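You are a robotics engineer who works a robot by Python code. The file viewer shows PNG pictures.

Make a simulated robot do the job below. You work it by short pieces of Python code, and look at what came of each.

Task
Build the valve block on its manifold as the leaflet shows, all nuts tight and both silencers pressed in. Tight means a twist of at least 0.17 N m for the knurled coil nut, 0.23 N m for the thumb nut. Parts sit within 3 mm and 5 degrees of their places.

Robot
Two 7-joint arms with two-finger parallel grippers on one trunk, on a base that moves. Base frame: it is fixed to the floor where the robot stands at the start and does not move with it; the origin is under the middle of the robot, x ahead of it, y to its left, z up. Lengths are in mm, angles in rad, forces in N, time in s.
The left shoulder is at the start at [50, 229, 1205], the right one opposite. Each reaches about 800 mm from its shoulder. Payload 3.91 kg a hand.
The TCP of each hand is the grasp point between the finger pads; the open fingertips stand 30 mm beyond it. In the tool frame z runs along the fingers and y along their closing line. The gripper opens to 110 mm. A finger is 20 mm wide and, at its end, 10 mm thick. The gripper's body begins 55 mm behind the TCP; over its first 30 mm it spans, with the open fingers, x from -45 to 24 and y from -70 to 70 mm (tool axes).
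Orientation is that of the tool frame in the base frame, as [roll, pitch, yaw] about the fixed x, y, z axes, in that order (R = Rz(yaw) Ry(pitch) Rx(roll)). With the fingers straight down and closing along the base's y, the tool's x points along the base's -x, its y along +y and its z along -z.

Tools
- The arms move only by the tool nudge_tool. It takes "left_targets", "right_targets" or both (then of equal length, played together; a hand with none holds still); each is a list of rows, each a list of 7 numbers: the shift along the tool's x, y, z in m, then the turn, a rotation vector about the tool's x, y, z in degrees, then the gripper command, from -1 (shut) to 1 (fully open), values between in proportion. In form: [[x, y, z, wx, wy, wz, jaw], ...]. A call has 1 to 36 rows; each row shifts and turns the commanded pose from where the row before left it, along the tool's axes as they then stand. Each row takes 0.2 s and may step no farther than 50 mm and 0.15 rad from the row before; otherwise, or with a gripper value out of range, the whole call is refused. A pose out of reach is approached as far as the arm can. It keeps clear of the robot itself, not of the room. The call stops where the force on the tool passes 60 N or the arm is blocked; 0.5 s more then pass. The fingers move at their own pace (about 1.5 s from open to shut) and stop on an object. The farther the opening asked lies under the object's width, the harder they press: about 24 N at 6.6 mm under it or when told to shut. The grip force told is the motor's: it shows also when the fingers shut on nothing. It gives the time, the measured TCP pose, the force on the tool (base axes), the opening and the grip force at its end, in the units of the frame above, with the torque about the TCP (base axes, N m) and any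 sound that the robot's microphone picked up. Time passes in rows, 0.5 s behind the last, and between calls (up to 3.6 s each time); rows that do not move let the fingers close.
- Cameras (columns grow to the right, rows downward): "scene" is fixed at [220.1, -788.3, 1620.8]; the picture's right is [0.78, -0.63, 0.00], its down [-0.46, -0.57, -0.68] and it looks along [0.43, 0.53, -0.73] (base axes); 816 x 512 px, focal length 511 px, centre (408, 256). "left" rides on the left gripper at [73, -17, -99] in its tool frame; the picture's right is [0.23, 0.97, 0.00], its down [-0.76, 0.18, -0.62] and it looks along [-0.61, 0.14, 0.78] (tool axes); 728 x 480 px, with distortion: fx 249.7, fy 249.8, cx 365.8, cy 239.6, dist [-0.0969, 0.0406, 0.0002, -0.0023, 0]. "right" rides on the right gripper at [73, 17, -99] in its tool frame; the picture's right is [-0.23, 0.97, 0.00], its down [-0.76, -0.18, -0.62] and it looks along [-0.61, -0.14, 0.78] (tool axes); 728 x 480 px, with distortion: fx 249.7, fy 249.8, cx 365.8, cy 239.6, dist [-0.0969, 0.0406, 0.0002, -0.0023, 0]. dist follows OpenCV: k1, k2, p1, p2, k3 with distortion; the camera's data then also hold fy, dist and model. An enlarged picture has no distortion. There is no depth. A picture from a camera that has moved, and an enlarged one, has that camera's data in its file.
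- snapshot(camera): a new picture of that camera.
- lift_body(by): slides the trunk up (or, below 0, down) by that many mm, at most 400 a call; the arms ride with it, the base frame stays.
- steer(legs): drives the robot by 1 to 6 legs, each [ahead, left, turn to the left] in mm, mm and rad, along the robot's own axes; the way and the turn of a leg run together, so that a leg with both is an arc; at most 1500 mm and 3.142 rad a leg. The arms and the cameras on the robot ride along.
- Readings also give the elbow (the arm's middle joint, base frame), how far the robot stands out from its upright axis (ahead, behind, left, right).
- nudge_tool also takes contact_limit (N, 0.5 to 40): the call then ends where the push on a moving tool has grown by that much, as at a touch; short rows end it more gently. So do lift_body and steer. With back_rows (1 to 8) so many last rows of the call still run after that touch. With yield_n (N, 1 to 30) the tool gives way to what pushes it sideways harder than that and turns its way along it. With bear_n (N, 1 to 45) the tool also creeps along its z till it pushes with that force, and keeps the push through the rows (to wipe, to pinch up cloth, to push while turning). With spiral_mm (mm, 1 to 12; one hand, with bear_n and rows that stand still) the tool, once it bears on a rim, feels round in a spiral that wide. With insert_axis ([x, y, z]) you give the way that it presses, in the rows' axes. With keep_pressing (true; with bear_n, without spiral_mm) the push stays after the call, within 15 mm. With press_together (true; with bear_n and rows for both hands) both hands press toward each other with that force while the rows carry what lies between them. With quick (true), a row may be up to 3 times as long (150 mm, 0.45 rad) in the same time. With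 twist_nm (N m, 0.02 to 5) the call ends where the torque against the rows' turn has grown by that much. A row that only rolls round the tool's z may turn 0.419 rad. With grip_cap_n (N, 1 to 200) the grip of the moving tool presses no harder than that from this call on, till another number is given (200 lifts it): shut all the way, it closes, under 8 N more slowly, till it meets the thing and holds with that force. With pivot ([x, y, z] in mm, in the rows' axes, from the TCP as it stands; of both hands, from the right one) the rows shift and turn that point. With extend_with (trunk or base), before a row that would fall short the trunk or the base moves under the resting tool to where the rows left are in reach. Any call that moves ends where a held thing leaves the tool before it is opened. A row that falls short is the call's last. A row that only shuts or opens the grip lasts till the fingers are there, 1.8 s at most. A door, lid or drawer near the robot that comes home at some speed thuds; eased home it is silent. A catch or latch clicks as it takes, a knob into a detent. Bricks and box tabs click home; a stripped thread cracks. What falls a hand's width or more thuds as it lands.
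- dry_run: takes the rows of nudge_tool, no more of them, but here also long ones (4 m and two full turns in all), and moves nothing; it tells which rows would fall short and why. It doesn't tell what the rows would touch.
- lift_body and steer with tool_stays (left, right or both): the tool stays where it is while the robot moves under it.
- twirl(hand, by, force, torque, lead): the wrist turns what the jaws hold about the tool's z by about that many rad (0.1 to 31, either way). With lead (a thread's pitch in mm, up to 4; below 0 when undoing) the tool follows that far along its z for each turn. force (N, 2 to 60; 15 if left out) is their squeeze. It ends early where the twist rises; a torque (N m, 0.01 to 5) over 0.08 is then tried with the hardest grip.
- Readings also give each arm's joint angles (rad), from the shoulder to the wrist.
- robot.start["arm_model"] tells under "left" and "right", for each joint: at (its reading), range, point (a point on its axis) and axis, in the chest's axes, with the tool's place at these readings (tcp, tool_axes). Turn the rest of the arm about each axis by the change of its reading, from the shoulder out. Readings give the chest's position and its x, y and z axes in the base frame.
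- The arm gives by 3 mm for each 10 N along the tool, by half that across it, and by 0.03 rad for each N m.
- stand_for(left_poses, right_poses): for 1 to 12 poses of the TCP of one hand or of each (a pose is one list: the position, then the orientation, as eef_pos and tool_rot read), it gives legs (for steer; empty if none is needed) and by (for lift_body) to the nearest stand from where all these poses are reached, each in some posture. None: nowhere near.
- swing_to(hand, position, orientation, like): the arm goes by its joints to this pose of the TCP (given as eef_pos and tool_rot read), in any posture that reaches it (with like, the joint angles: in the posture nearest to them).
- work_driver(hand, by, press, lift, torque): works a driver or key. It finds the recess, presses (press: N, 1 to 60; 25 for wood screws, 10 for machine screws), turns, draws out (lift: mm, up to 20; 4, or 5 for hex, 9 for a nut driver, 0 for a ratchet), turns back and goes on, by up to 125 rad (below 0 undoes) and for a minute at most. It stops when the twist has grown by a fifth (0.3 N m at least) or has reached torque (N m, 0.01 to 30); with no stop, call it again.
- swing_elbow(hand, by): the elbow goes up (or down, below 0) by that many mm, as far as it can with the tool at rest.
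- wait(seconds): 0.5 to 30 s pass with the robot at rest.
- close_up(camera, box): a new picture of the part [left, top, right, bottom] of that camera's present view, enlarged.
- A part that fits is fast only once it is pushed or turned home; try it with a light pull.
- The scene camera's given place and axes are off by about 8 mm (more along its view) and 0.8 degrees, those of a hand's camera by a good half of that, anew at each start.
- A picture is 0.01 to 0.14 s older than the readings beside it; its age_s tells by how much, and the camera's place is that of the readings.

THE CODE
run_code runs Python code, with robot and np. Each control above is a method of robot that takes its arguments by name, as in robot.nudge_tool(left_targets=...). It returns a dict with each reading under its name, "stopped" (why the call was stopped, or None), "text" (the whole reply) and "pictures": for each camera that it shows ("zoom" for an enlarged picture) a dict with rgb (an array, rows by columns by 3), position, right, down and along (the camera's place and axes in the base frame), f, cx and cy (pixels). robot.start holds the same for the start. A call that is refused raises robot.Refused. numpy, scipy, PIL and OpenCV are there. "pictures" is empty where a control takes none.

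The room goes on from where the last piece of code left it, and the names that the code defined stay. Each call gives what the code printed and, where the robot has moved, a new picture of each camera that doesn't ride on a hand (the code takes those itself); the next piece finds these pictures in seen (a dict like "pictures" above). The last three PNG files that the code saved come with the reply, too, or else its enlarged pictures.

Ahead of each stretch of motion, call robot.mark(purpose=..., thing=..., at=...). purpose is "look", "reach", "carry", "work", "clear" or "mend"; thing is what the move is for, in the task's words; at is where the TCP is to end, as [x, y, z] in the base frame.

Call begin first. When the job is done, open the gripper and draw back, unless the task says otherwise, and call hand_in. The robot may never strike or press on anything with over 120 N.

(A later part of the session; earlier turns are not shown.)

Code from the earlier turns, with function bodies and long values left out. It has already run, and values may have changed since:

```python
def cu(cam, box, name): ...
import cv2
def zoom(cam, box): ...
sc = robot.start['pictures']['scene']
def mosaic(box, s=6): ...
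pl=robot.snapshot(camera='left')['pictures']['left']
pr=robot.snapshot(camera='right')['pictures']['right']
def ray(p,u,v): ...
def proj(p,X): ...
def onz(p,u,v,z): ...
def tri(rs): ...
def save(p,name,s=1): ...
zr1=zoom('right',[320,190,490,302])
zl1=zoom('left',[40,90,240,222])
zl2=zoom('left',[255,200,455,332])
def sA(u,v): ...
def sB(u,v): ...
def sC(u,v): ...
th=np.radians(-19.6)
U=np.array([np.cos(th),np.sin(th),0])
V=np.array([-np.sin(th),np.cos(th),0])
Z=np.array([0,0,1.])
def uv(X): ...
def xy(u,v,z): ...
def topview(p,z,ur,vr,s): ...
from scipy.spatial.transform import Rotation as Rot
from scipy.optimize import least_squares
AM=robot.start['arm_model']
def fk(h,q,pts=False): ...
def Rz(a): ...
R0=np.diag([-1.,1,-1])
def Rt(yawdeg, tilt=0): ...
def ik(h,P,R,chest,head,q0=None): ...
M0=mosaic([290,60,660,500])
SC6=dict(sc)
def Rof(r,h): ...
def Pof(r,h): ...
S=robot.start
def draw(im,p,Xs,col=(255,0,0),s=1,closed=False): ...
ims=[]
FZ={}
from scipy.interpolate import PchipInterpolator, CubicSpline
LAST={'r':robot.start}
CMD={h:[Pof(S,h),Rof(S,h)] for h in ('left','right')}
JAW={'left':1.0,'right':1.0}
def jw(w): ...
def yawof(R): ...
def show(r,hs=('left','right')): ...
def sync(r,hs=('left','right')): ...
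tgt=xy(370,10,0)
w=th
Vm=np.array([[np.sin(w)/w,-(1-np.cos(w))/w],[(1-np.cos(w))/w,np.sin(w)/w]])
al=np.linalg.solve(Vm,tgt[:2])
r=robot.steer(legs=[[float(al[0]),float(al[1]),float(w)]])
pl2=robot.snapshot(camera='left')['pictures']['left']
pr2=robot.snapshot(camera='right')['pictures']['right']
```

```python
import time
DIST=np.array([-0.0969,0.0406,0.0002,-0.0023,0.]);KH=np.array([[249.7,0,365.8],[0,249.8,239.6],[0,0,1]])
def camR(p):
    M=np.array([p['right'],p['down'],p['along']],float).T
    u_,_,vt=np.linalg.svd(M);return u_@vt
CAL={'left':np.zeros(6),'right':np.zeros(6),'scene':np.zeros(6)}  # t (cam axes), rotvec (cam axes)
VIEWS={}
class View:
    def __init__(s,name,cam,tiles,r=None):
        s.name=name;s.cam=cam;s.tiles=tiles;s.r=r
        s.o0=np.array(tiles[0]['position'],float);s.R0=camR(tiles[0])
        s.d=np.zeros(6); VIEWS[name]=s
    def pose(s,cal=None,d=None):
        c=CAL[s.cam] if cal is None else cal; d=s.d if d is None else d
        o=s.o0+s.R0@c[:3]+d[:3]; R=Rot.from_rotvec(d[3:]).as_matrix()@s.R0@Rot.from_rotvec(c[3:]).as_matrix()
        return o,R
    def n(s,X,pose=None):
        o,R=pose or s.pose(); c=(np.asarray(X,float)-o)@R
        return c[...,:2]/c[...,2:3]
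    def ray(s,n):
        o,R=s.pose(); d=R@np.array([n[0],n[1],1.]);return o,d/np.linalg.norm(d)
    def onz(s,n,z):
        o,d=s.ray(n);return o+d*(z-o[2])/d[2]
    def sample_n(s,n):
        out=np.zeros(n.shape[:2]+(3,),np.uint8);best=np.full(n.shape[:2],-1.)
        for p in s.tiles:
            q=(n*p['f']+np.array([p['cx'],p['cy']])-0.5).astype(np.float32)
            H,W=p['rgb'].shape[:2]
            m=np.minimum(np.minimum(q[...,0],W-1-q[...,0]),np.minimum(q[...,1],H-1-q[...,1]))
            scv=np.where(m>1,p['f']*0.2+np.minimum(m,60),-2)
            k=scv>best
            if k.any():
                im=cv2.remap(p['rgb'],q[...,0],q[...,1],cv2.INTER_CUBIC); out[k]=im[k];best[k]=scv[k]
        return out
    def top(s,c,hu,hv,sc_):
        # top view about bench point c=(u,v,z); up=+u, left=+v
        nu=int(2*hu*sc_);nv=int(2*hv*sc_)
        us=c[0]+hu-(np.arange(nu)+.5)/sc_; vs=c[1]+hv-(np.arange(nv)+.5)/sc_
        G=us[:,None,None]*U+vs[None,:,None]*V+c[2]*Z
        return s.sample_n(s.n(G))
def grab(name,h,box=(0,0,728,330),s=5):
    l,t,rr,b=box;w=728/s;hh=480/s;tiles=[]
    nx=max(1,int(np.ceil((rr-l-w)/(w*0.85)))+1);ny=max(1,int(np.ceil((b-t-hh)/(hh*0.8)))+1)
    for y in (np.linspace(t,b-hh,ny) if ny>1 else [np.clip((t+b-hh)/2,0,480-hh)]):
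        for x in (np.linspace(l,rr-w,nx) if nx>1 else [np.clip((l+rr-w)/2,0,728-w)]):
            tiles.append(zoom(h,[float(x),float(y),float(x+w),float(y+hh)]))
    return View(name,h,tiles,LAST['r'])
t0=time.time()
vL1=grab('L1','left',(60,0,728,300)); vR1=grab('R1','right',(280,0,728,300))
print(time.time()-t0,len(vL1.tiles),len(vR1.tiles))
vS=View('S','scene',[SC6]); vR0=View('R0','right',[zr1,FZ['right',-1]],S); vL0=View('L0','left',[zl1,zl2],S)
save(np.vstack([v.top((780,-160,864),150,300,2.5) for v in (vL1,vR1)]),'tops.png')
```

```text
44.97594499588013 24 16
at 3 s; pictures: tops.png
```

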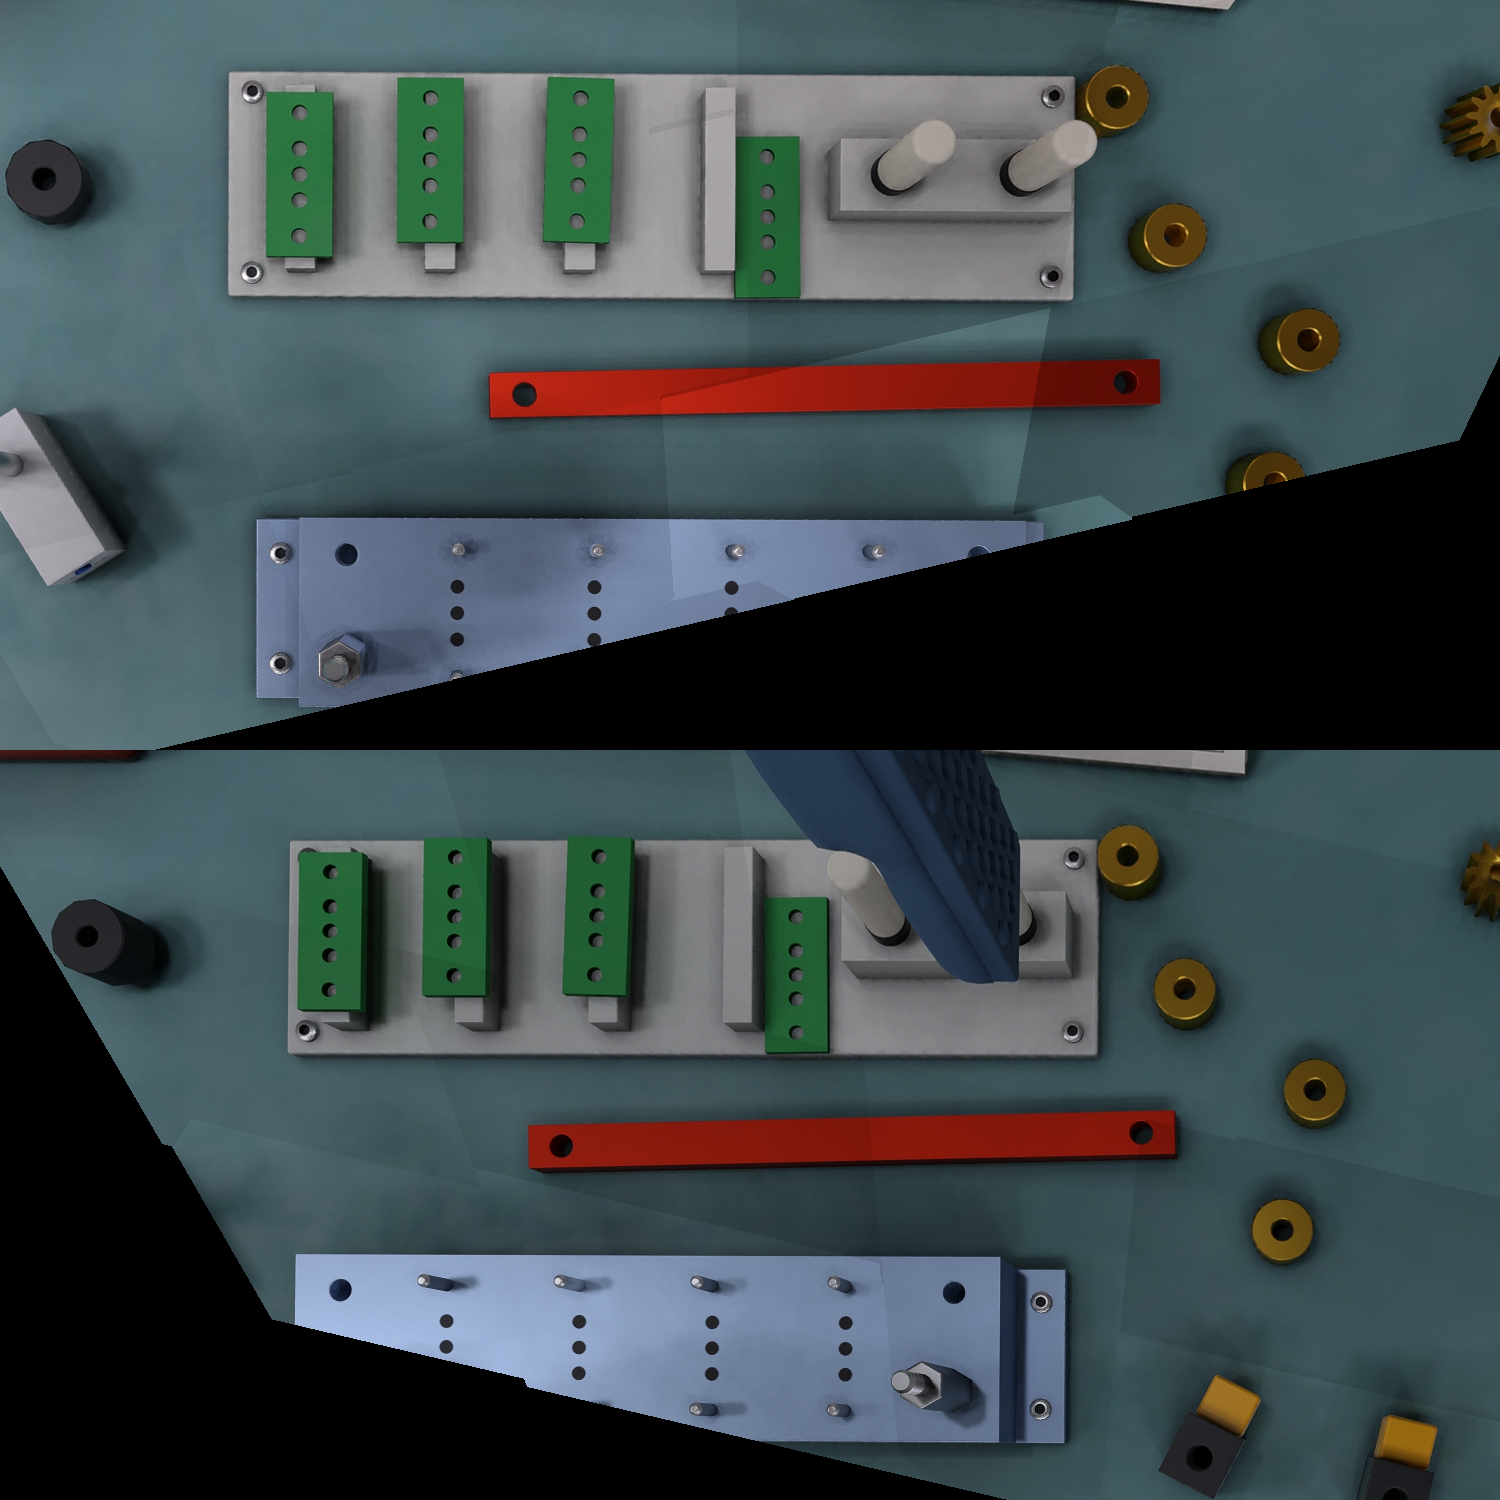

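```python
OBS={}   # (view,pt)->(n,sigma_mm)
TOBS=[]  # tool-frame observations: (hand, n, Xtool, sigma_mm)
PT={}    # free points in bench coords
MAN=dict(u=689.,v=-127.,a=0.,z=881.,hu=22.5)
def manpt(k,M=None):
    M=M or MAN
    if k[0]=='p':
        i=int(k[1]);l=np.array([{'n':-10,'m':0,'f':10}[k[2]],52*(2.5-i)])
    else: l=np.array([M['hu'],120 if k[1]=='1' else -120])
    c,s=np.cos(M['a']),np.sin(M['a'])
    return np.array([M['u']+c*l[0]-s*l[1],M['v']+s*l[0]+c*l[1],M['z']])
MK=[f'p{i}{c}' for i in (1,2,3,4) for c in 'nmf']+['h1','h4']
def getpt(k): return manpt(k) if k in MK else PT[k]
B2W=np.array([U,V,Z]).T
def W(p): return np.asarray(p,float)@B2W.T
def npx(p,u,v): return np.array([(u-p['cx'])/p['f'],(v-p['cy'])/p['f']])
def addtop(v,k,x,y,c,hu,hv,s,sig=0.6):
    OBS[v.name,k]=(v.n(W([c[0]+hu-y/s,c[1]+hv-x/s,c[2]])),sig)
for k,(x,y) in dict(h1=(346,554),p1f=(457,587),p1m=(457,613),p1n=(457,639),p2f=(594,587),p2m=(594,613),p2n=(594,639),p3f=(731,587),barL=(524,394),barR=(1125,382),g1m=(299,174),g2m=(430,160),g3m=(579,160),g4m=(767,217),sFL=(252,91),sNL=(251,272),sFR=(1053,96),sNR=(1052,276),n1=(1117,96),n2=(1175,235),n3=(1309,339),t1=(44,179)).items(): addtop(vL1,k,x,y,(780,-160,864),150,300,2.5)
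for k,(x,y) in dict(h1=(340,540),h4=(954,542),p1m=(446,597),p2m=(579,597),p3m=(712,598),p4m=(845,598),barL=(561,396),barR=(1141,382),g1m=(330,180),g2m=(454,166),g3m=(596,165),g4m=(796,224),sNL=(306,280),sFR=(1074,107),sNR=(1072,281),n1=(1127,105),n2=(1184,238),n3=(1314,339),n4=(1282,480),t1=(87,186),c1=(1199,708)).items(): addtop(vR1,k,x,y,(780,-160,864),150,300,2.5)
sp=dict(p4m=sA(411,768),p3m=sA(346,629),p2m=sA(286,499),p1m=sA(231,379),h1=sA(252,272),h4=sA(539,866),barL=sA(508,420),barR=sA(868,1045),g1m=sA(637,160),g2m=sA(715,257),g3m=sA(793,379),g4m=sA(843,590),sNL=sA(515,166),sNR=sA(955,918),sFR=sA(1178,847),n1=sC(918,127),n2=sC(790,253),n3=sC(754,473),n4=sC(533,496),c1=sC(156,463),t1=sB(938,701),v1=sB(643,645),v2=sB(478,483),v3=sB(611,377),v4=sB(177,158),stud4=sA(422,803),stud1=sA(140,189))
for k,p in sp.items(): OBS['S',k]=(npx(sc,*p),0.6)
for k,p in dict(p4m=(473,485),p3m=(698,503),p2m=(920,521),p1m=(1138,539),h1=(1274,620),barL=(905,714),sNR=(100,776),stud4=(288,564),stud1=(1424,655)).items(): OBS['R0',k]=(npx(zr1,p[0]/2,p[1]/2),0.6)
for k,p in dict(c1=(584,146),n4=(524,299),n3=(504,395),n2=(630,466),barR=(669,375)).items(): OBS['R0',k]=(npx(FZ['right',-1],*p),0.6)
for k,p in dict(p4m=(622,465),p3m=(858,576),p2m=(1077,679),h4=(419,446),barR=(183,499),sNR=(334,678),n2=(114,644),n1=(238,828),stud4=(208,370),g4m=(786,923)).items(): OBS['L0',k]=(npx(zl1,p[0]/2,p[1]/2),0.6)
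for k,p in dict(v1=(213,441),v2=(573,522),v3=(598,694),v4=(1293,712),t1=(114,528)).items(): OBS['L0',k]=(npx(zl2,p[0]/2,p[1]/2),0.8)
for h,sg,a,b in (('right',-1,(411,88),(477,208)),('right',1,(139,101),(139,252)),('left',-1,(511,583-478),(514,745-478)),('left',1,(936-728,572-478),(867-728,699-478))):
    TOBS.append((h,npx(FZ[h,sg],*a),np.array([9.3,55*sg,30.]),1.0)); TOBS.append((h,npx(FZ[h,sg],*b),np.array([-9.3,55*sg,30.]),1.0))
# nominal mounts (tool frame)
def nommount(h):
    sg=1 if h=='right' else -1
    M=np.array([[-0.2282*sg,0.9736,0.0],[-0.7616,-0.1783*sg,-0.6231],[-0.6066,-0.1425*sg,0.7821]]).T
    u_,_,vt=np.linalg.svd(M);return np.array([73.3,17.2*sg,-98.6]),u_@vt
def mount(h,cal=None):
    o,R=nommount(h);c=CAL[h] if cal is None else cal
    return o+R@c[:3],R@Rot.from_rotvec(c[3:]).as_matrix()
def toolpose(v):
    o,R=v.pose();om,Rm=mount(v.cam);Rw=R@Rm.T;return o-Rw@om,Rw
def initpts():
    for k in {k for _,k in OBS}:
        if k not in MK and k not in PT:
            rs=[VIEWS[a].ray(n) for (a,b),(n,_) in OBS.items() if b==k]
            if len(rs)>1: PT[k]=uv(tri(rs)[0])
ZP={}  # priors on heights
def BA(verbose=True,dsig=(0.7,0.001)):
    initpts()
    ob=[(a,b,n,s) for (a,b),(n,s) in OBS.items() if b in MK or b in PT]
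    vs=sorted({a for a,*_ in ob}); ks=sorted({b for _,b,*_ in ob if b not in MK}); cams=['left','right','scene']; mk=list(MAN)
    x0=np.r_[np.concatenate([CAL[c] for c in cams]),[MAN[k] for k in mk],np.concatenate([VIEWS[a].d for a in vs]),np.concatenate([PT[k] for k in ks])]
    vi=np.array([vs.index(a) for a,*_ in ob]); allk=MK+ks; ki=np.array([allk.index(b) for _,b,*_ in ob]); N=np.array([o[2] for o in ob]); SG=np.array([o[3] for o in ob])
    def unpack(x):
        cal={c:x[6*i:6*i+6] for i,c in enumerate(cams)};j=18
        M=dict(zip(mk,x[j:j+len(mk)]));j+=len(mk)
        D=x[j:j+6*len(vs)].reshape(-1,6);j+=6*len(vs)
        return cal,M,D,x[j:].reshape(-1,3)
    def f(x,raw=False):
        cal,M,D,P=unpack(x)
        P_=W(np.vstack([[manpt(k,M) for k in MK],P]))
        po=[VIEWS[a].pose(cal[VIEWS[a].cam],D[i]) for i,a in enumerate(vs)]
        O=np.array([p[0] for p in po])[vi];R=np.array([p[1] for p in po])[vi]
        c=np.einsum('ni,nij->nj',P_[ki]-O,R); e=(c[:,:2]-N*c[:,2:3])
        if raw: return e
        e=e/SG[:,None]; e=e/np.sqrt(np.sqrt(1+(e/2)**2))
        res=[e.ravel()]
        for c_ in cams: res.append(cal[c_]/(np.array([8,8,12,.014,.014,.014]) if c_=='scene' else np.array([4,4,5,.008,.008,.008])))
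        for i,a in enumerate(vs): res.append(D[i]/np.repeat(dsig,3)*(100 if a=='S' else 1))
        mo={h:mount(h,cal[h]) for h in ('left','right')}
        for h,n,Xt,s in TOBS:
            c=(Xt-mo[h][0])@mo[h][1]; res.append((c[:2]-n*c[2])/s)
        return np.concatenate(res)
    s=least_squares(f,x0,x_scale='jac',max_nfev=25)
    cal,M,D,P=unpack(s.x);CAL.update(cal);MAN.update(M)
    for i,a in enumerate(vs): VIEWS[a].d=D[i].copy()
    for k,p in zip(ks,P): PT[k]=p.copy()
    e=f(s.x,True)
    if verbose:
        sd=np.sqrt(np.diag(np.linalg.inv(s.jac.T@s.jac)))
        for i,c in enumerate(cams): print(c,CAL[c][:3].round(2),np.degrees(CAL[c][3:]).round(3),'sd',sd[6*i:6*i+3].round(2),np.degrees(sd[6*i+3:6*i+6]).round(3))
        print({k:round(float(v),4) for k,v in MAN.items()},sd[18:23].round(3))
        for i,a in enumerate(vs): print(a,(vi==i).sum(),'rms',np.sqrt((e[vi==i]**2).mean()).round(2),'d',uv(D[i][:3]).round(2),(D[i][3:]*1000).round(1))
        print('worst',[(ob[i][0],ob[i][1],e[i].round(2)) for i in np.argsort(-np.abs(e).max(1))[:4]])
BA()
for k in sorted(PT): print(k,PT[k].round(1))
```

```text
left [ 0.4 -1.4 10.6] [ 0.444  0.285 -0.342] sd [0.62 0.66 1.02] [0.172 0.138 0.104]
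right [ 1.46 -1.3  -0.55] [-0.194  0.901  0.008] sd [0.6  0.68 1.  ] [0.161 0.129 0.12 ]
scene [-3.06 -0.83 25.56] [ 0.039  0.028 -0.483] sd [2.67 2.7  1.79] [0.171 0.175 0.141]
{'u': 688.9449, 'v': -119.9289, 'a': 0.004, 'z': 877.9447, 'hu': 21.9487} [1.006 0.733 0.003 1.136 0.248]
L0 15 rms 0.13 d [-0.16  0.11 -0.22] [0.2 0.2 0.5]
L1 21 rms 0.12 d [ 0.1  -0.22 -0.06] [-0.3 -0.  -0.4]
R0 14 rms 0.12 d [-0.03  0.52  0.18] [ 0.3 -0.2  0.5]
R1 21 rms 0.11 d [ 0.09 -0.49  0.15] [-0.1  0.  -0.4]
S 27 rms 0.1 d [-0.  0. -0.] [-0. -0.  0.]
worst [('L1', 'p1f', array([-0.06,  0.36])), ('L0', 'n1', array([0.17, 0.35])), ('S', 'stud1', array([0.03, 0.33])), ('S', 'h4', array([0.29, 0.02]))]
barL [774.4 -68.4 855.6]
barR [ 781.2 -308.6  855.7]
c1 [ 648.1 -335.5  878. ]
g1m [858.8  20.8 864. ]
g2m [864.4 -30.4 864.3]
g3m [864.8 -88.5 864.6]
g4m [ 846. -165.  855.]
n1 [ 893.6 -302.2  858.4]
n2 [ 839.1 -325.9  858.6]
n3 [ 798.2 -379.2  858.6]
n4 [ 740.8 -366.7  858.6]
sFR [ 895.5 -279.3  854.1]
sNL [822.7  41.1 853.5]
sNR [ 823.5 -279.5  853.9]
stud1 [6.730e+02 4.000e-01 9.273e+02]
stud4 [ 673.4 -240.1  927.1]
t1 [855.7 120.  864.7]
v1 [743.5 126.6 915.8]
v2 [715.9 234.  914.9]
v3 [783.  280.3 916.1]
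v4 [660.8 485.1 915.9]
at 3 s; pictures: none, as the robot has not moved
```

```python
def est(h):
    p=robot.snapshot(camera=h)['pictures'][h]
    o=np.array(p['position'],float);R=camR(p);om,Rm=nommount(h);Rw=R@Rm.T
    return o-Rw@om,Rw
def curve(P0,R0_,wps):
    # wps: list of (bench pos, R); smooth curve through them, by arc parameter
    Ps=[np.array(P0,float)]+[W(p) for p,_ in wps];Rs=[R0_]+[R for _,R in wps]
    # unwrap rotation as yaw + residual tilt
    E=[]
    for R in Rs:
        M=Rz(-th)@R@R0.T; E.append(Rot.from_matrix(M).as_euler('xyz'))
    E=np.array(E);E[:,2]=np.unwrap(E[:,2]);Ps=np.array(Ps)
    d=np.maximum(np.linalg.norm(np.diff(Ps,axis=0),axis=1),np.linalg.norm(np.diff(E,axis=0),axis=1)*300)+1e-6
    s=np.r_[0,np.cumsum(d)]
    Y=np.c_[Ps@B2W,E]
    fn=PchipInterpolator(s,Y) if len(s)>2 else (lambda t:Y[0]+np.outer(np.atleast_1d(t)/s[-1],Y[1]-Y[0]))
    ss=np.linspace(0,s[-1],600);YY=fn(ss)
    a=np.r_[0,np.cumsum(np.maximum(np.linalg.norm(np.diff(YY[:,:3],axis=0),axis=1),np.linalg.norm(np.diff(YY[:,3:],axis=0),axis=1)*320)+1e-9)]
    return (lambda t:fn(np.interp(t,a,ss))),a[-1]
def prof(n):
    k=np.arange(n)+.5;ra=max(1,min(3,n/2.5))
    w=np.minimum(1,np.minimum(k/ra,(n-k)/ra));return np.cumsum(w)/w.sum(),1/w.sum()
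def nrows(L,step):
    n=1
    while prof(n)[1]*L>step: n+=1
    return n
def mkrows(P0,R0_,fn,L,n,jaws):
    rows=[];P=np.array(P0,float);R=R0_
    for y,j in zip(fn(prof(n)[0]*L),jaws):
        Pn=W(y[:3]);Rn=Rz(th)@Rot.from_euler('xyz',y[3:]).as_matrix()@R0
        rows.append([float(v) for v in np.r_[R.T@(Pn-P)/1000,np.degrees(Rot.from_matrix(R.T@Rn).as_rotvec()),j]]);P,R=Pn,Rn
    return rows
def plan(step=44,**hs):
    # hs: hand=dict(wps=[...],jaw=final jaw,at=fraction where the jaw order begins,start=(P,R))
    cs={}
    for h,d in hs.items():
        P0,R0_=d.get('start') or est(h); cs[h]=(P0,R0_)+curve(P0,R0_,d['wps'])
    n=max(nrows(c[3],step) for c in cs.values());out={}
    for h,d in hs.items():
        j=d.get('jaw',JAW[h]);k=int(d.get('at',0)*n)
        out[h+'_targets']=mkrows(*cs[h],n,[JAW[h]]*k+[j]*(n-k))
    return out
def run(pl_,quiet=False,**kw):
    r=robot.nudge_tool(**pl_,**kw); LAST['r']=r
    hs=[k[:-8] for k in pl_]
    for h in hs: JAW[h]=pl_[h+'_targets'][-1][6]
    if not quiet: show(r,hs)
    return r
def mark(p,t,at): robot.mark(purpose=p,thing=t,at=[float(v) for v in W(at)])
# finger profile on plane x=+10
om,Rm=mount('right')
for px in [(173,93),(205,90),(235,105),(270,150),(310,197),(383,200),(470,297),(540,352),(655,477)]:
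    n=npx(FZ['right',1],*px);d=Rm@np.r_[n,1];X=om+d*(10-om[0])/d[0];print(px,(X-[0,55,0]).round(1))
pl_=plan(right=dict(wps=[((815,-120,1000),Rt(0)),((859,21,930),Rt(0))],jaw=jw(40)),left=dict(wps=[((740,200,1160),Rt(5)),((710,330,1060),Rt(10))]))
print(len(pl_['right_targets']))
print(robot.dry_run(**pl_)['text'])
```

```text
(173, 93) [10.   3.9 29.9]
(205, 90) [10.   7.1 29. ]
(235, 105) [10.   8.7 24.1]
(270, 150) [10.   8.4 13.2]
(310, 197) [10.   8.4  3.1]
(383, 200) [10.  13.7  0.2]
(470, 297) [ 10.   13.4 -16.3]
(540, 352) [ 10.   14.5 -24.5]
(655, 477) [ 10.   14.2 -38.9]
14
right hand would fall short: row 9, 10, 11, 12, 13, 14 (row 9: joint 1, 2 at its end (1 is at the shoulder); short by 26.0 mm and 0.0 rad; another posture of the arm reaches the last pose; with extend_with the robot looks for a place from which the rows are in reach)
at 3 s; pictures: scene
```

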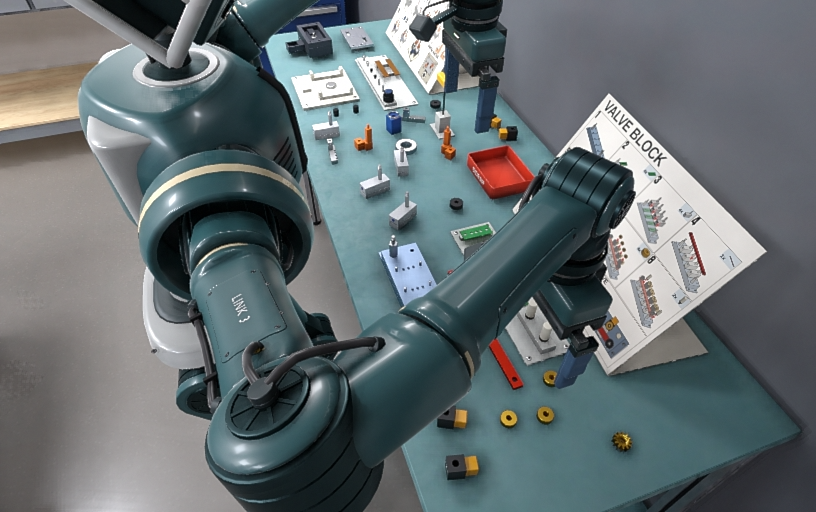

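```python
chest=np.array(LAST['r']['chest position']);head=LAST['r']['robot x, y, heading'][2]
def ikb(h,p,R,q0): 
    q,e=ik(h,W(p),R,chest,head,q0);T,A,P=fk(h,q,True)
    el=uv(Rz(head)@P[3]+chest);lo,hi=np.array(AM[h]['range']).T
    return q,e,el,np.minimum(q-lo,hi-q).min()
rng=np.random.default_rng(0)
sols=[]
for i in range(40):
    lo,hi=np.array(AM['right']['range']).T
    q,e,el,m=ikb('right',(859,21,930),Rt(0),rng.uniform(lo,hi))
    if e<1: sols.append((m,q,el))
for m,q,el in sorted(sols,key=lambda s:-s[0])[:20]: print(round(m,2),q.round(2),el.round(0))
```

```text
0.54 [ 1.53  0.14 -1.8   1.32  1.59 -1.34  1.18] [ 730. -242. 1189.]
0.54 [ 1.53  0.14 -1.8   1.32 -1.55  1.34 -1.96] [ 730. -242. 1189.]
0.54 [ 1.4   0.15 -1.61  1.32  1.42 -1.47  1.18] [ 726. -246. 1153.]
0.52 [ 1.58  0.12 -1.87  1.32 -1.48  1.29 -1.96] [ 731. -238. 1202.]
0.52 [ 1.6   0.12 -1.9   1.32 -1.46  1.27 -1.96] [ 731. -236. 1208.]
0.48 [ 1.7   0.07 -2.05  1.32 -1.31  1.16 -1.99] [ 730. -224. 1236.]
0.44 [ 1.3   0.15 -1.46  1.32 -1.84  1.57 -1.99] [ 720. -245. 1125.]
0.31 [ 1.18  0.12 -1.27  1.32  1.13 -1.7   1.11] [ 709. -238. 1091.]
0.2 [ 1.06  0.07 -1.09  1.32  0.95 -1.81  1.04] [ 696. -224. 1060.]
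0.2 [ 1.06  0.07 -1.09  1.32  0.94 -1.81  1.04] [ 695. -224. 1060.]
0.07 [ 1.96 -0.14 -2.49  1.32  2.39 -0.86  0.94] [ 709. -163. 1305.]
0.02 [ 0.86 -0.08 -0.75  1.32  0.55 -1.99  0.84] [ 663. -181. 1014.]
0.02 [ 0.86 -0.08 -0.75  1.32  0.55 -1.99  0.84] [ 663. -181. 1014.]
0.02 [ 0.86 -0.08 -0.75  1.32  0.55 -1.99  0.84] [ 663. -181. 1014.]
0.02 [ 0.86 -0.08 -0.75  1.32  0.55 -1.99  0.84] [ 663. -181. 1014.]
0.02 [ 0.86 -0.08 -0.75  1.32  0.55 -1.99  0.84] [ 663. -181. 1014.]
at 3 s; pictures: none, as the robot has not moved
```

```python
qa=np.array(LAST['r']['right_joint angles'])
qb,e,el,m=ikb('right',(850,15,965),Rt(0),[1.53,0.14,-1.8,1.32,-1.55,1.34,-1.96]);print(qb,e,el,m)
def simswing(h,qa,qb):
    for t in np.linspace(0,1,11):
        T,A,P=fk(h,qa+(qb-qa)*t,True);C=Rz(head)
        print(round(t,1),uv(C@T+chest).round(0),yawof(C@A).round(0),'wrist',uv(C@P[5]+chest).round(0),'el',uv(C@P[3]+chest).round(0))
simswing('right',qa,qb)
for k,a,b in (('TL',(610,94),None),):
    pass
# leaflet corners from two views
im=vL1.top((1000,-150,900),250,350,1.2); 
X1=onz(sc,610,94,1100);print(uv(X1))
for zz in (1050,1100,1150): print(uv(onz(sc,610,94,zz)).round(0),uv(onz(sc,766,251,zz)).round(0))
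print(robot.dry_run(**plan(left=dict(wps=[((740,200,1160),Rt(5)),((710,330,1060),Rt(10))])))['text'])
```

```text
[ 1.59542941  0.17929614 -1.76496583  1.40415134 -1.51460541  1.38776826
 -1.92401179] 7.355797741243333e-05 [ 729.20667051 -255.03764735 1208.47376567] 0.5807261399736205
0.0 [ 726. -384. 1137.] [-0.  0. -0.] wrist [ 726. -383. 1327.] el [ 455. -511. 1305.]
0.1 [ 728. -405. 1102.] [  9.   0. -11.] wrist [ 724. -435. 1290.] el [ 439. -525. 1254.]
0.2 [ 738. -402. 1060.] [ 18.   4. -18.] wrist [ 732. -460. 1241.] el [ 442. -529. 1200.]
0.3 [ 757. -373. 1019.] [ 25.   9. -21.] wrist [ 753. -456. 1190.] el [ 462. -522. 1151.]
0.4 [ 781. -322.  987.] [ 30.  14. -20.] wrist [ 785. -423. 1147.] el [ 498. -505. 1112.]
0.5 [ 804. -255.  966.] [ 32.  17. -17.] wrist [ 821. -365. 1120.] el [ 544. -479. 1088.]
0.6 [ 821. -182.  958.] [ 31.  19. -13.] wrist [ 851. -290. 1111.] el [ 595. -444. 1081.]
0.7 [ 830. -111.  956.] [27. 18. -8.] wrist [ 870. -206. 1116.] el [ 644. -403. 1092.]
0.8 [833. -52. 957.] [20. 15. -5.] wrist [ 874. -122. 1129.] el [ 686. -357. 1120.]
0.9 [837.  -9. 959.] [11.  9. -2.] wrist [ 865.  -47. 1143.] el [ 715. -307. 1161.]
1.0 [850.  15. 965.] [-0.  0.  0.] wrist [ 850.   15. 1155.] el [ 729. -255. 1208.]
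[1153.89039279   72.37334352 1100.        ]
[1219.  144. 1050.] [1172. -338. 1050.]
[1154.   72. 1100.] [1111. -367. 1100.]
[1.088e+03 1.000e+00 1.150e+03] [1049. -396. 1150.]
every row is in reach
at 3 s; pictures: scene
```

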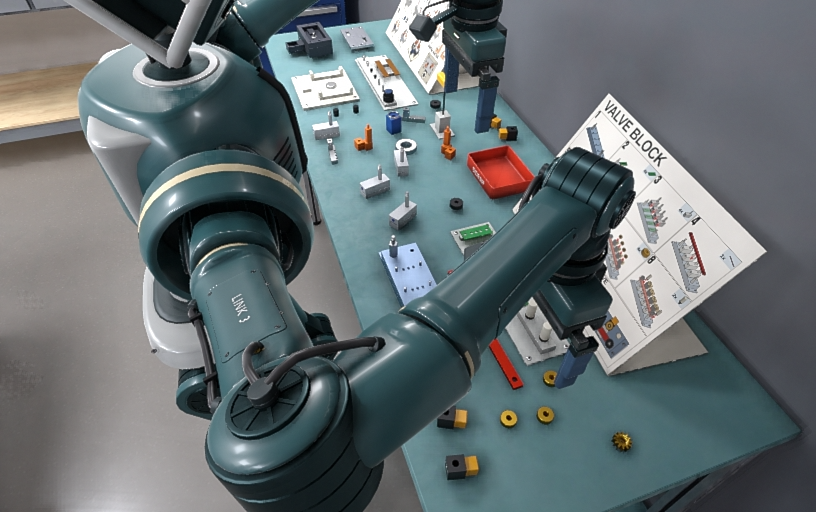

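```python
def pose6(p,R): return [float(v) for v in W(p)],[float(v) for v in Rot.from_matrix(R).as_euler('xyz')]
qb,e,el,m=ikb('right',(835,0,1020),Rt(0),[1.7,0.18,-1.8,1.4,-1.5,1.4,-1.92]);print(qb,e,el,m)
simswing('right',qa,qb)
mark('reach','valve',(710,330,1060))
r=run(plan(left=dict(wps=[((740,200,1160),Rt(5)),((710,330,1060),Rt(10))],jaw=jw(60))))
mark('reach','gasket',(835,0,1020))
p_,o_=pose6((835,0,1020),Rt(0))
r=robot.swing_to(hand='right',position=p_,orientation=o_,like=[float(v) for v in qb]);LAST['r']=r;show(r)
for h in ('left','right'):
    P,R=est(h);print(h,uv(P).round(2),yawof(R).round(2))
pl2=robot.snapshot(camera='left')['pictures']['left']
pr2=robot.snapshot(camera='right')['pictures']['right']
save(np.vstack([pl2['rgb'],pr2['rgb']]),'lr.png',1.2)
```

```text
[ 1.72348786  0.24907774 -1.7532498   1.52487441 -1.41489993  1.43475815
 -1.88973871] 9.13707852146623e-05 [ 722.96103741 -276.41865162 1247.57560361] 0.5723718486456195
0.0 [ 726. -384. 1137.] [-0.  0. -0.] wrist [ 726. -383. 1327.] el [ 455. -511. 1305.]
0.1 [ 726. -401. 1107.] [  9.   0. -10.] wrist [ 722. -431. 1295.] el [ 439. -525. 1256.]
0.2 [ 736. -395. 1072.] [ 18.   3. -17.] wrist [ 728. -453. 1252.] el [ 441. -529. 1205.]
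0.3 [ 754. -365. 1039.] [ 25.   8. -19.] wrist [ 749. -449. 1210.] el [ 462. -524. 1159.]
0.4 [ 778. -315. 1016.] [ 30.  12. -18.] wrist [ 779. -417. 1176.] el [ 498. -509. 1123.]
0.5 [ 800. -251. 1004.] [ 33.  15. -15.] wrist [ 814. -362. 1157.] el [ 545. -485. 1102.]
0.6 [ 816. -182. 1002.] [ 33.  17. -10.] wrist [ 843. -291. 1156.] el [ 596. -453. 1100.]
0.7 [ 823. -115. 1007.] [29. 16. -6.] wrist [ 860. -211. 1167.] el [ 645. -415. 1117.]
0.8 [ 824.  -59. 1011.] [22. 13. -3.] wrist [ 862. -131. 1183.] el [ 685. -372. 1150.]
0.9 [ 826.  -20. 1015.] [12.  8. -1.] wrist [ 851.  -59. 1199.] el [ 712. -325. 1195.]
1.0 [ 835.    0. 1020.] [-0.  0.  0.] wrist [ 835.    0. 1210.] el [ 723. -276. 1248.]
t 5.7 stopped: None
  left uv [ 709.9  330.6 1059.3] rpy [-0.15  0.11 10.  ] w 60.0 g 0.0 F [ 0.1  0.  -0.4] T [ 0.02  0.03 -0.01] q [ 1.74  1.39 -1.59  2.22 -1.45  1.67 -2.12]
  > left joints allow a turn about the tool's z of: [0.873, -5.061]
t 9.7 stopped: None
  left uv [ 710.2  330.5 1059.5] rpy [-0.03  0.   10.  ] w 60.0 g 0.1 F [ 0.2  0.3 -0.4] T [-0.03  0.02  0.02] q [ 1.81  1.38 -1.65  2.22 -1.44  1.66 -2.12]
  right uv [ 8.3580e+02 -7.0000e-01  1.0195e+03] rpy [0.03 0.   0.14] w 109.9 g 0.1 F [-0.4  0.5  0.1] T [ 0.03  0.02 -0.01] q [ 1.71  0.25 -1.73  1.52 -1.43  1.46 -1.88]
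left [ 709.67  329.31 1061.33] [0.02 0.14 9.97]
right [8.35830e+02 7.80000e-01 1.01947e+03] [-0.12  0.05  0.18]
at 10 s; pictures: scene, lr.png
```

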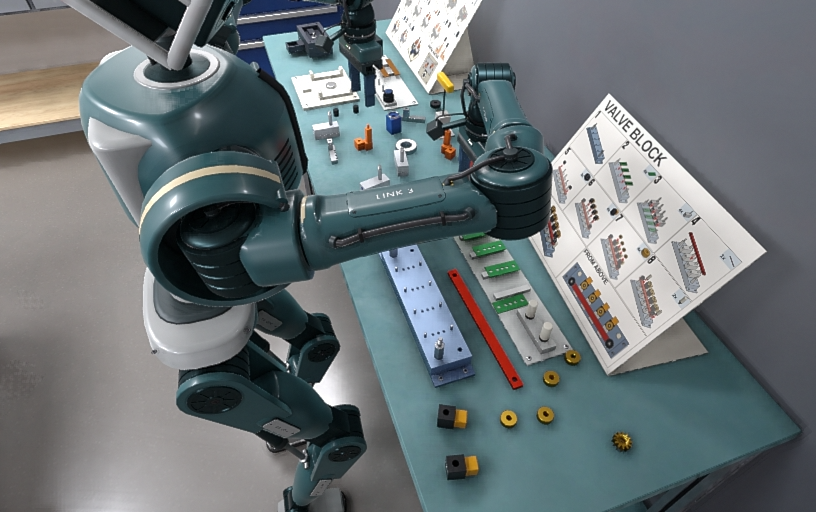

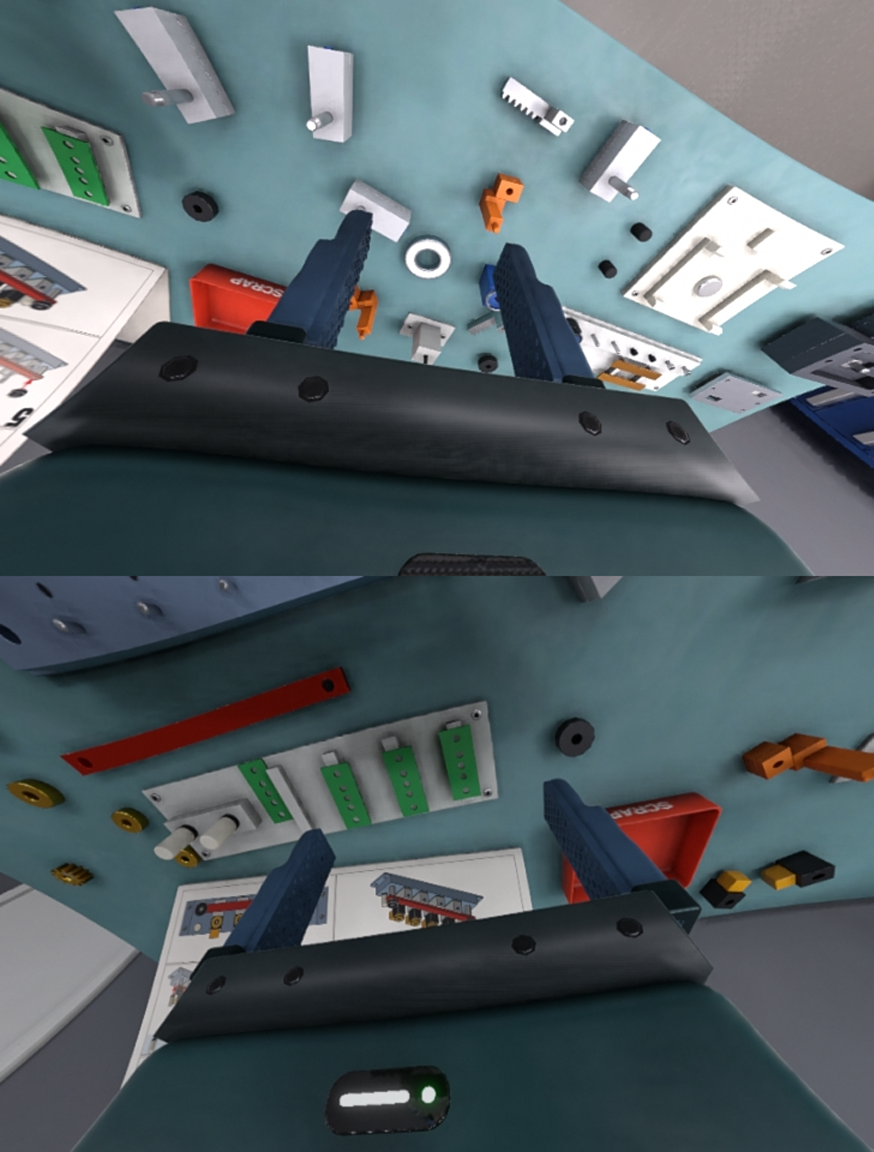

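```python
from scipy.ndimage import map_coordinates, gaussian_filter
from scipy.optimize import minimize
def circ(v,c,rad,search=2.0,s=12,free_r=0.0,arc=None):
    h=rad+search+free_r+1.5
    im=v.top(c,h,h,s).astype(float)
    if (im.sum(2)==0).mean()>0.03: return None
    im=gaussian_filter(np.sqrt(im+5),(1.0,1.0,0))
    gy,gx=np.gradient(im,axis=(0,1))
    an=np.linspace(0,2*np.pi,72,endpoint=False) if arc is None else np.radians(np.linspace(*arc,60))
    ca,sa=np.cos(an),np.sin(an)
    def score(x,y,r_):
        px=x+r_*ca;py=y+r_*sa
        g=np.stack([map_coordinates(gx[...,k],[py,px],order=1)*ca+map_coordinates(gy[...,k],[py,px],order=1)*sa for k in range(3)],-1)
        return np.sqrt(np.linalg.norm(g,axis=-1)).mean()
    c0=h*s-0.5;best=None
    g=np.arange(-search,search+.01,0.25)*s
    # coarse search, vectorised
    XX,YY=np.meshgrid(g,g)
    for r_ in (np.arange(rad-free_r,rad+free_r+.01,0.25) if free_r else [rad]):
        px=np.round(c0+XX[...,None]+r_*s*ca).astype(int);py=np.round(c0+YY[...,None]+r_*s*sa).astype(int)
        sc_=np.sqrt(np.linalg.norm(gx[py,px]*ca[:,None]+gy[py,px]*sa[:,None],axis=-1)).mean(-1)
        i=np.unravel_index(sc_.argmax(),sc_.shape)
        if best is None or sc_[i]>best[0]: best=(sc_[i],c0+XX[i],c0+YY[i],r_*s)
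    x0=np.array(best[1:]);o=minimize(lambda p:-score(*p),x0,method='Nelder-Mead',options=dict(xatol=.03,fatol=1e-5,initial_simplex=np.vstack([x0,x0+np.eye(3)*1.0])))
    x,y,r_=o.x
    px=x+r_*ca;py=y+r_*sa
    g=np.linalg.norm(np.stack([map_coordinates(gx[...,k],[py,px],order=1)*ca+map_coordinates(gy[...,k],[py,px],order=1)*sa for k in range(3)],-1),axis=-1)
    return np.array([c[0]-(y-c0)/s,c[1]-(x-c0)/s,c[2]]),r_/s,float(np.percentile(g,20)),float(np.median(g))
RAD={}
for k in MK: RAD[k]=2.5 if k[0]=='p' else 4.2
for i in (1,2,3,4):
    for nm,du in (('n',-24),('a',-10),('m',0),('b',10),('f',24)):
        k=f'g{i}{nm}';RAD[k]=3.0
        if k not in PT: PT[k]=PT[f'g{i}m']+[du,0,0]
for k in ('barL','barR'): RAD[k]=4.6
for k in ('n1','n2','n3','n4'): RAD[k]=12.0
for k in ('sNL','sNR','sFR','sFL'): RAD[k]=1.7
PT['sFL']=PT['sNL']+[72,0,0]
GONE=set()
def detect(v,keys=None,search=2.0,verbose=True,sig=0.15,shift=(0,0,0),thr=0.05):
    out=[];tiles=[]
    for k in (keys or [k for k in RAD if k not in GONE]):
        c=getpt(k)+np.array(shift); o_,R_=v.pose()
        if (W(c)-o_)@R_[:,2]<30: continue
        res=circ(v,c,RAD[k],search)
        if res is None: continue
        X,r_,q,med=res
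        ok=q>thr and abs(r_-RAD[k])<0.45
        out.append((k,(X-getpt(k))[:2].round(2),round(r_,2),round(q,2),ok))
        if ok: OBS[v.name,k]=(v.n(W(X)),sig)
        elif (v.name,k) in OBS and OBS[v.name,k][1]<0.3: del OBS[v.name,k]
    if verbose: print(v.name,'; '.join(f"{k} {d[0]:.2f},{d[1]:.2f} r{r_} q{q}{'' if ok else ' X'}" for k,d,r_,q,ok in out))
    return out
vR2=grab('R2','right',(0,0,728,300));vL2=grab('L2','left',(0,0,620,330))
for v in (vS,vL0,vR0,vL1,vR1,vR2,vL2): detect(v)
```

```text
S p1n 0.13,-0.23 r2.51 q1.48; p1m 0.13,-0.24 r2.52 q1.43; p1f 0.14,-0.27 r2.52 q1.5; p2n 0.06,-0.22 r2.53 q1.55; p2m 0.07,-0.24 r2.54 q1.55; p2f 0.08,-0.26 r2.54 q1.55; p3n 0.00,-0.25 r2.54 q1.66; p3m 0.00,-0.26 r2.54 q1.58; p3f -0.00,-0.26 r2.54 q1.58; p4n -0.07,-0.25 r2.54 q1.65; p4m -0.06,-0.25 r2.54 q1.68; p4f -0.07,-0.26 r2.54 q1.62; h1 0.08,-0.41 r4.19 q1.65; h4 -0.22,-0.34 r4.23 q2.07; g1n -0.10,-0.33 r2.98 q0.25; g1a -0.08,-0.28 r2.93 q0.24; g1m -0.10,-0.27 r2.95 q0.27; g1b -0.05,-0.19 r2.92 q0.31; g1f -0.07,-0.20 r2.95 q0.31; g2n 0.08,-0.47 r2.97 q0.29; g2a 0.06,-0.46 r2.95 q0.36; g2m 0.06,-0.47 r2.98 q0.3; g2b 0.09,-0.39 r2.97 q0.32; g2f 0.10,-0.37 r2.97 q0.32; g3n 0.08,0.11 r2.97 q0.4; g3a 0.08,-0.23 r2.97 q0.32; g3m 0.06,-0.45 r2.96 q0.34; g3b 0.11,-0.68 r2.95 q0.34; g3f 0.08,-0.97 r2.97 q0.4; g4n 0.12,-0.50 r2.97 q0.49; g4a 0.10,-0.26 r2.97 q0.39; g4m 0.13,-0.11 r3.0 q0.54; g4b 0.08,0.02 r2.98 q0.32; g4f 0.11,0.26 r3.0 q0.36; barL 0.06,-0.36 r4.79 q0.95; barR -0.07,-0.15 r4.83 q0.85; n1 0.39,0.14 r12.14 q0.3; n2 0.16,-0.20 r12.0 q0.44; n3 0.13,-0.41 r11.99 q0.55; n4 0.34,-0.19 r12.01 q0.86; sNL 0.38,0.21 r2.04 q1.48; sNR -0.11,-0.30 r1.77 q0.83; sFR -0.16,-0.41 r1.71 q0.72; sFL 1.03,1.27 r1.58 q0.02 X
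L0 p1n -0.39,-0.31 r2.44 q0.01 X; p1m 1.67,-2.05 r2.54 q0.01 X; p1f 1.25,0.74 r2.54 q0.01 X; p2n 0.29,0.09 r2.32 q0.8; p2m 0.31,0.08 r2.31 q0.81; p2f 0.34,0.04 r2.25 q0.82; p3n 0.20,0.16 r2.3 q0.8; p3m 0.23,0.16 r2.28 q0.79; p3f 0.19,0.14 r2.27 q0.8; p4n 0.07,0.10 r2.28 q0.79; p4m 0.16,0.08 r2.29 q0.79; p4f 0.12,0.08 r2.25 q0.78; h1 -1.89,-2.02 r4.26 q0.01 X; h4 -0.22,0.39 r4.04 q0.72; g4n 0.55,-0.30 r2.93 q0.21; g4a 0.53,-0.12 r2.94 q0.24; g4m 0.55,0.08 r2.93 q0.21; barL 0.06,-0.07 r4.61 q0.01 X; barR 0.07,0.23 r4.58 q0.35; n1 -0.28,0.10 r12.48 q0.08 X; n2 0.57,-0.14 r11.86 q0.45; sNR 0.97,-0.60 r1.94 q0.79; sFR -0.43,-1.32 r1.66 q0.01 X
R0 p1n 0.39,0.41 r2.38 q0.71; p1m 0.40,0.41 r2.37 q0.74; p1f 0.46,0.36 r2.37 q0.68; p2n 0.32,0.35 r2.43 q0.79; p2m 0.32,0.33 r2.4 q0.78; p2f 0.35,0.33 r2.37 q0.77; p3n 0.27,0.29 r2.41 q0.8; p3m 0.24,0.24 r2.4 q0.79; p3f 0.27,0.21 r2.4 q0.78; p4n 0.18,0.22 r2.43 q0.87; p4m 0.21,0.20 r2.41 q0.86; p4f 0.19,0.17 r2.38 q0.79; h1 0.16,0.30 r4.07 q0.68; h4 -1.52,2.01 r4.39 q0.08; g1n 1.89,0.06 r2.86 q0.01 X; g1a -2.02,0.77 r2.95 q0.01 X; g2n -1.00,0.31 r3.04 q0.01 X; g2a 0.80,0.47 r2.7 q0.02 X; g3n -1.70,-1.76 r3.11 q0.01 X; g3a 1.90,-1.85 r2.87 q0.01 X; g4n 0.41,-0.09 r2.89 q0.17; g4a 1.34,-1.99 r3.14 q0.02 X; g4m -1.92,0.04 r3.01 q0.01 X; g4b -1.08,0.24 r2.98 q0.01 X; g4f 1.39,0.18 r2.95 q0.01 X; barL 0.35,0.22 r4.57 q0.43; barR 0.30,0.19 r4.61 q0.44; n3 0.67,-0.28 r11.91 q0.38; n4 0.86,-0.10 r11.93 q0.35; sNL -0.47,0.99 r1.67 q0.01 X; sNR 1.02,0.10 r1.81 q0.7; sFR 2.03,-0.47 r1.69 q0.01 X
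L1 p1n -0.20,-0.14 r2.57 q1.42; p1m -0.19,-0.16 r2.56 q1.49; p1f -0.17,-0.16 r2.55 q1.49; p2m -0.22,-0.21 r2.57 q1.61; p2f -0.21,-0.22 r2.57 q1.62; p3f -0.25,-0.26 r2.55 q1.56; h1 -0.17,0.04 r4.28 q1.01; g1n -0.19,-0.14 r3.03 q0.31; g1a -0.22,-0.17 r3.0 q0.39; g1m -0.20,-0.13 r3.01 q0.39; g1b -0.19,-0.10 r3.02 q0.41; g1f -0.11,-0.08 r3.0 q0.31; g2n 0.11,-0.22 r3.01 q0.38; g2a 0.11,-0.19 r2.96 q0.41; g2m 0.08,-0.18 r2.98 q0.45; g2b 0.08,-0.16 r2.98 q0.44; g2f 0.10,-0.15 r2.99 q0.42; g3n 0.17,0.68 r2.99 q0.32; g3a 0.16,0.35 r2.99 q0.31; g3m 0.17,0.04 r2.98 q0.32; g3b 0.12,-0.12 r2.95 q0.4; g3f 0.08,-0.46 r3.01 q0.34; g4n -0.03,-0.71 r2.93 q0.3; g4a -0.03,-0.41 r3.0 q0.3; g4m -0.06,-0.30 r2.95 q0.34; g4b 0.04,-0.04 r2.93 q0.34; g4f 0.03,0.20 r3.01 q0.34; barL -0.15,-0.24 r4.95 q0.82; barR -0.19,-0.10 r4.7 q0.53; n1 -0.04,-0.38 r11.96 q0.37; n2 -0.05,-0.32 r11.98 q0.35; n3 -0.00,-0.58 r12.08 q0.42; sNL -0.07,-0.75 r1.9 q0.43; sNR -0.15,-0.14 r1.78 q0.46; sFR -0.15,-0.05 r1.8 q0.56; sFL -0.14,-0.20 r1.9 q0.67
R1 p1f -0.13,-0.18 r2.6 q1.83; p2n -0.18,-0.19 r2.59 q1.88; p2m -0.18,-0.20 r2.6 q1.8; p2f -0.18,-0.20 r2.59 q1.81; p3n -0.21,-0.18 r2.58 q1.74; p3m -0.21,-0.18 r2.57 q1.71; p3f -0.21,-0.19 r2.58 q1.7; p4n -0.26,-0.17 r2.56 q1.66; p4m -0.26,-0.17 r2.56 q1.66; p4f -0.26,-0.18 r2.56 q1.67; h1 -0.14,-0.28 r4.35 q1.5; h4 -0.37,-0.14 r4.28 q1.5; g1n -0.33,-0.01 r2.97 q0.4; g1a -0.31,0.01 r2.97 q0.41; g1m -0.31,0.04 r2.95 q0.33; g1b -0.33,0.07 r2.98 q0.38; g1f -0.31,0.14 r2.97 q0.42; g2n -0.13,-0.24 r2.98 q0.33; g2a -0.18,-0.23 r2.97 q0.39; g2m -0.18,-0.22 r2.97 q0.38; g2b -0.16,-0.15 r2.98 q0.41; g2f -0.15,-0.11 r2.96 q0.39; g3n -0.12,0.32 r2.98 q0.41; g3a -0.17,-0.02 r2.97 q0.43; g3m -0.19,-0.26 r2.98 q0.4; g3b -0.20,-0.46 r2.97 q0.38; g3f -0.23,-0.77 r2.98 q0.38; g4n -0.08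,-0.35 r2.99 q0.39; g4a -0.08,-0.11 r3.0 q0.43; g4m -0.07,0.02 r3.02 q0.36; g4b -0.08,0.22 r3.0 q0.42; g4f -0.03,0.46 r3.0 q0.36; barL -0.21,-0.17 r4.85 q0.91; barR -0.22,0.03 r4.86 q0.57; n1 -0.34,-0.08 r12.46 q0.4 X; n2 -0.03,-0.13 r12.03 q0.3; n3 -0.00,-0.34 r12.03 q0.29; n4 0.13,-0.15 r12.06 q0.34; sNL 0.08,0.67 r2.13 q1.65; sNR -0.31,-0.06 r1.89 q0.79; sFR -0.40,-0.02 r1.8 q0.56; sFL 2.16,1.92 r1.93 q0.02 X
R2 p4f 0.59,-0.23 r2.54 q1.46; h4 0.78,0.10 r4.15 q0.86; g1n 0.05,-0.07 r2.99 q0.4; g1a 0.01,-0.01 r3.0 q0.38; g1m -0.00,0.03 r3.0 q0.5; g1b -0.00,0.09 r3.0 q0.44; g1f -0.02,0.17 r3.0 q0.4; g2n 0.36,0.11 r3.0 q0.4; g2a 0.34,0.23 r2.99 q0.56; g2m 0.32,0.26 r2.99 q0.64; g2b 0.31,0.33 r2.98 q0.54; g2f 0.30,0.42 r2.98 q0.5; g3n 0.56,1.06 r2.97 q0.43; g3a 0.50,0.82 r2.98 q0.47; g3m 0.48,0.61 r2.98 q0.43; g3b 0.46,0.43 r2.98 q0.5; g3f 0.41,0.17 r2.98 q0.51; g4n 0.61,-0.31 r3.0 q0.5; g4a 0.62,-0.06 r2.98 q0.47; g4m 0.63,0.15 r2.98 q0.54; g4b 0.61,0.36 r3.0 q0.49; g4f 0.64,0.61 r3.0 q0.4; barL 0.47,-0.26 r4.7 q0.65; barR 0.92,0.06 r4.66 q0.52; n1 1.46,0.45 r12.02 q0.06; n2 1.04,-0.15 r11.99 q0.37; n3 1.13,-0.45 r11.96 q0.42; sNL 0.23,-0.38 r2.22 q1.64 X; sNR 0.93,-0.77 r2.14 q1.58; sFR 1.01,-0.25 r2.09 q1.21; sFL 0.43,-0.01 r2.18 q1.88 X
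L2 g1n -0.74,-1.18 r3.0 q0.47; g1a -0.71,-1.14 r3.0 q0.44; g1m -0.67,-1.08 r2.98 q0.44; g1b -0.66,-1.02 r2.99 q0.61; g1f -0.65,-0.97 r2.99 q0.74; g2m -0.67,-0.58 r2.99 q0.77; g2b -0.66,-0.52 r2.98 q0.6; g2f -0.66,-0.45 r2.99 q0.56; sNL -0.25,-1.86 r1.74 q0.1; sFL 0.28,-2.03 r2.14 q1.7
at 10 s; pictures: 169_zoom.png, 170_zoom.png, 171_zoom.png
```

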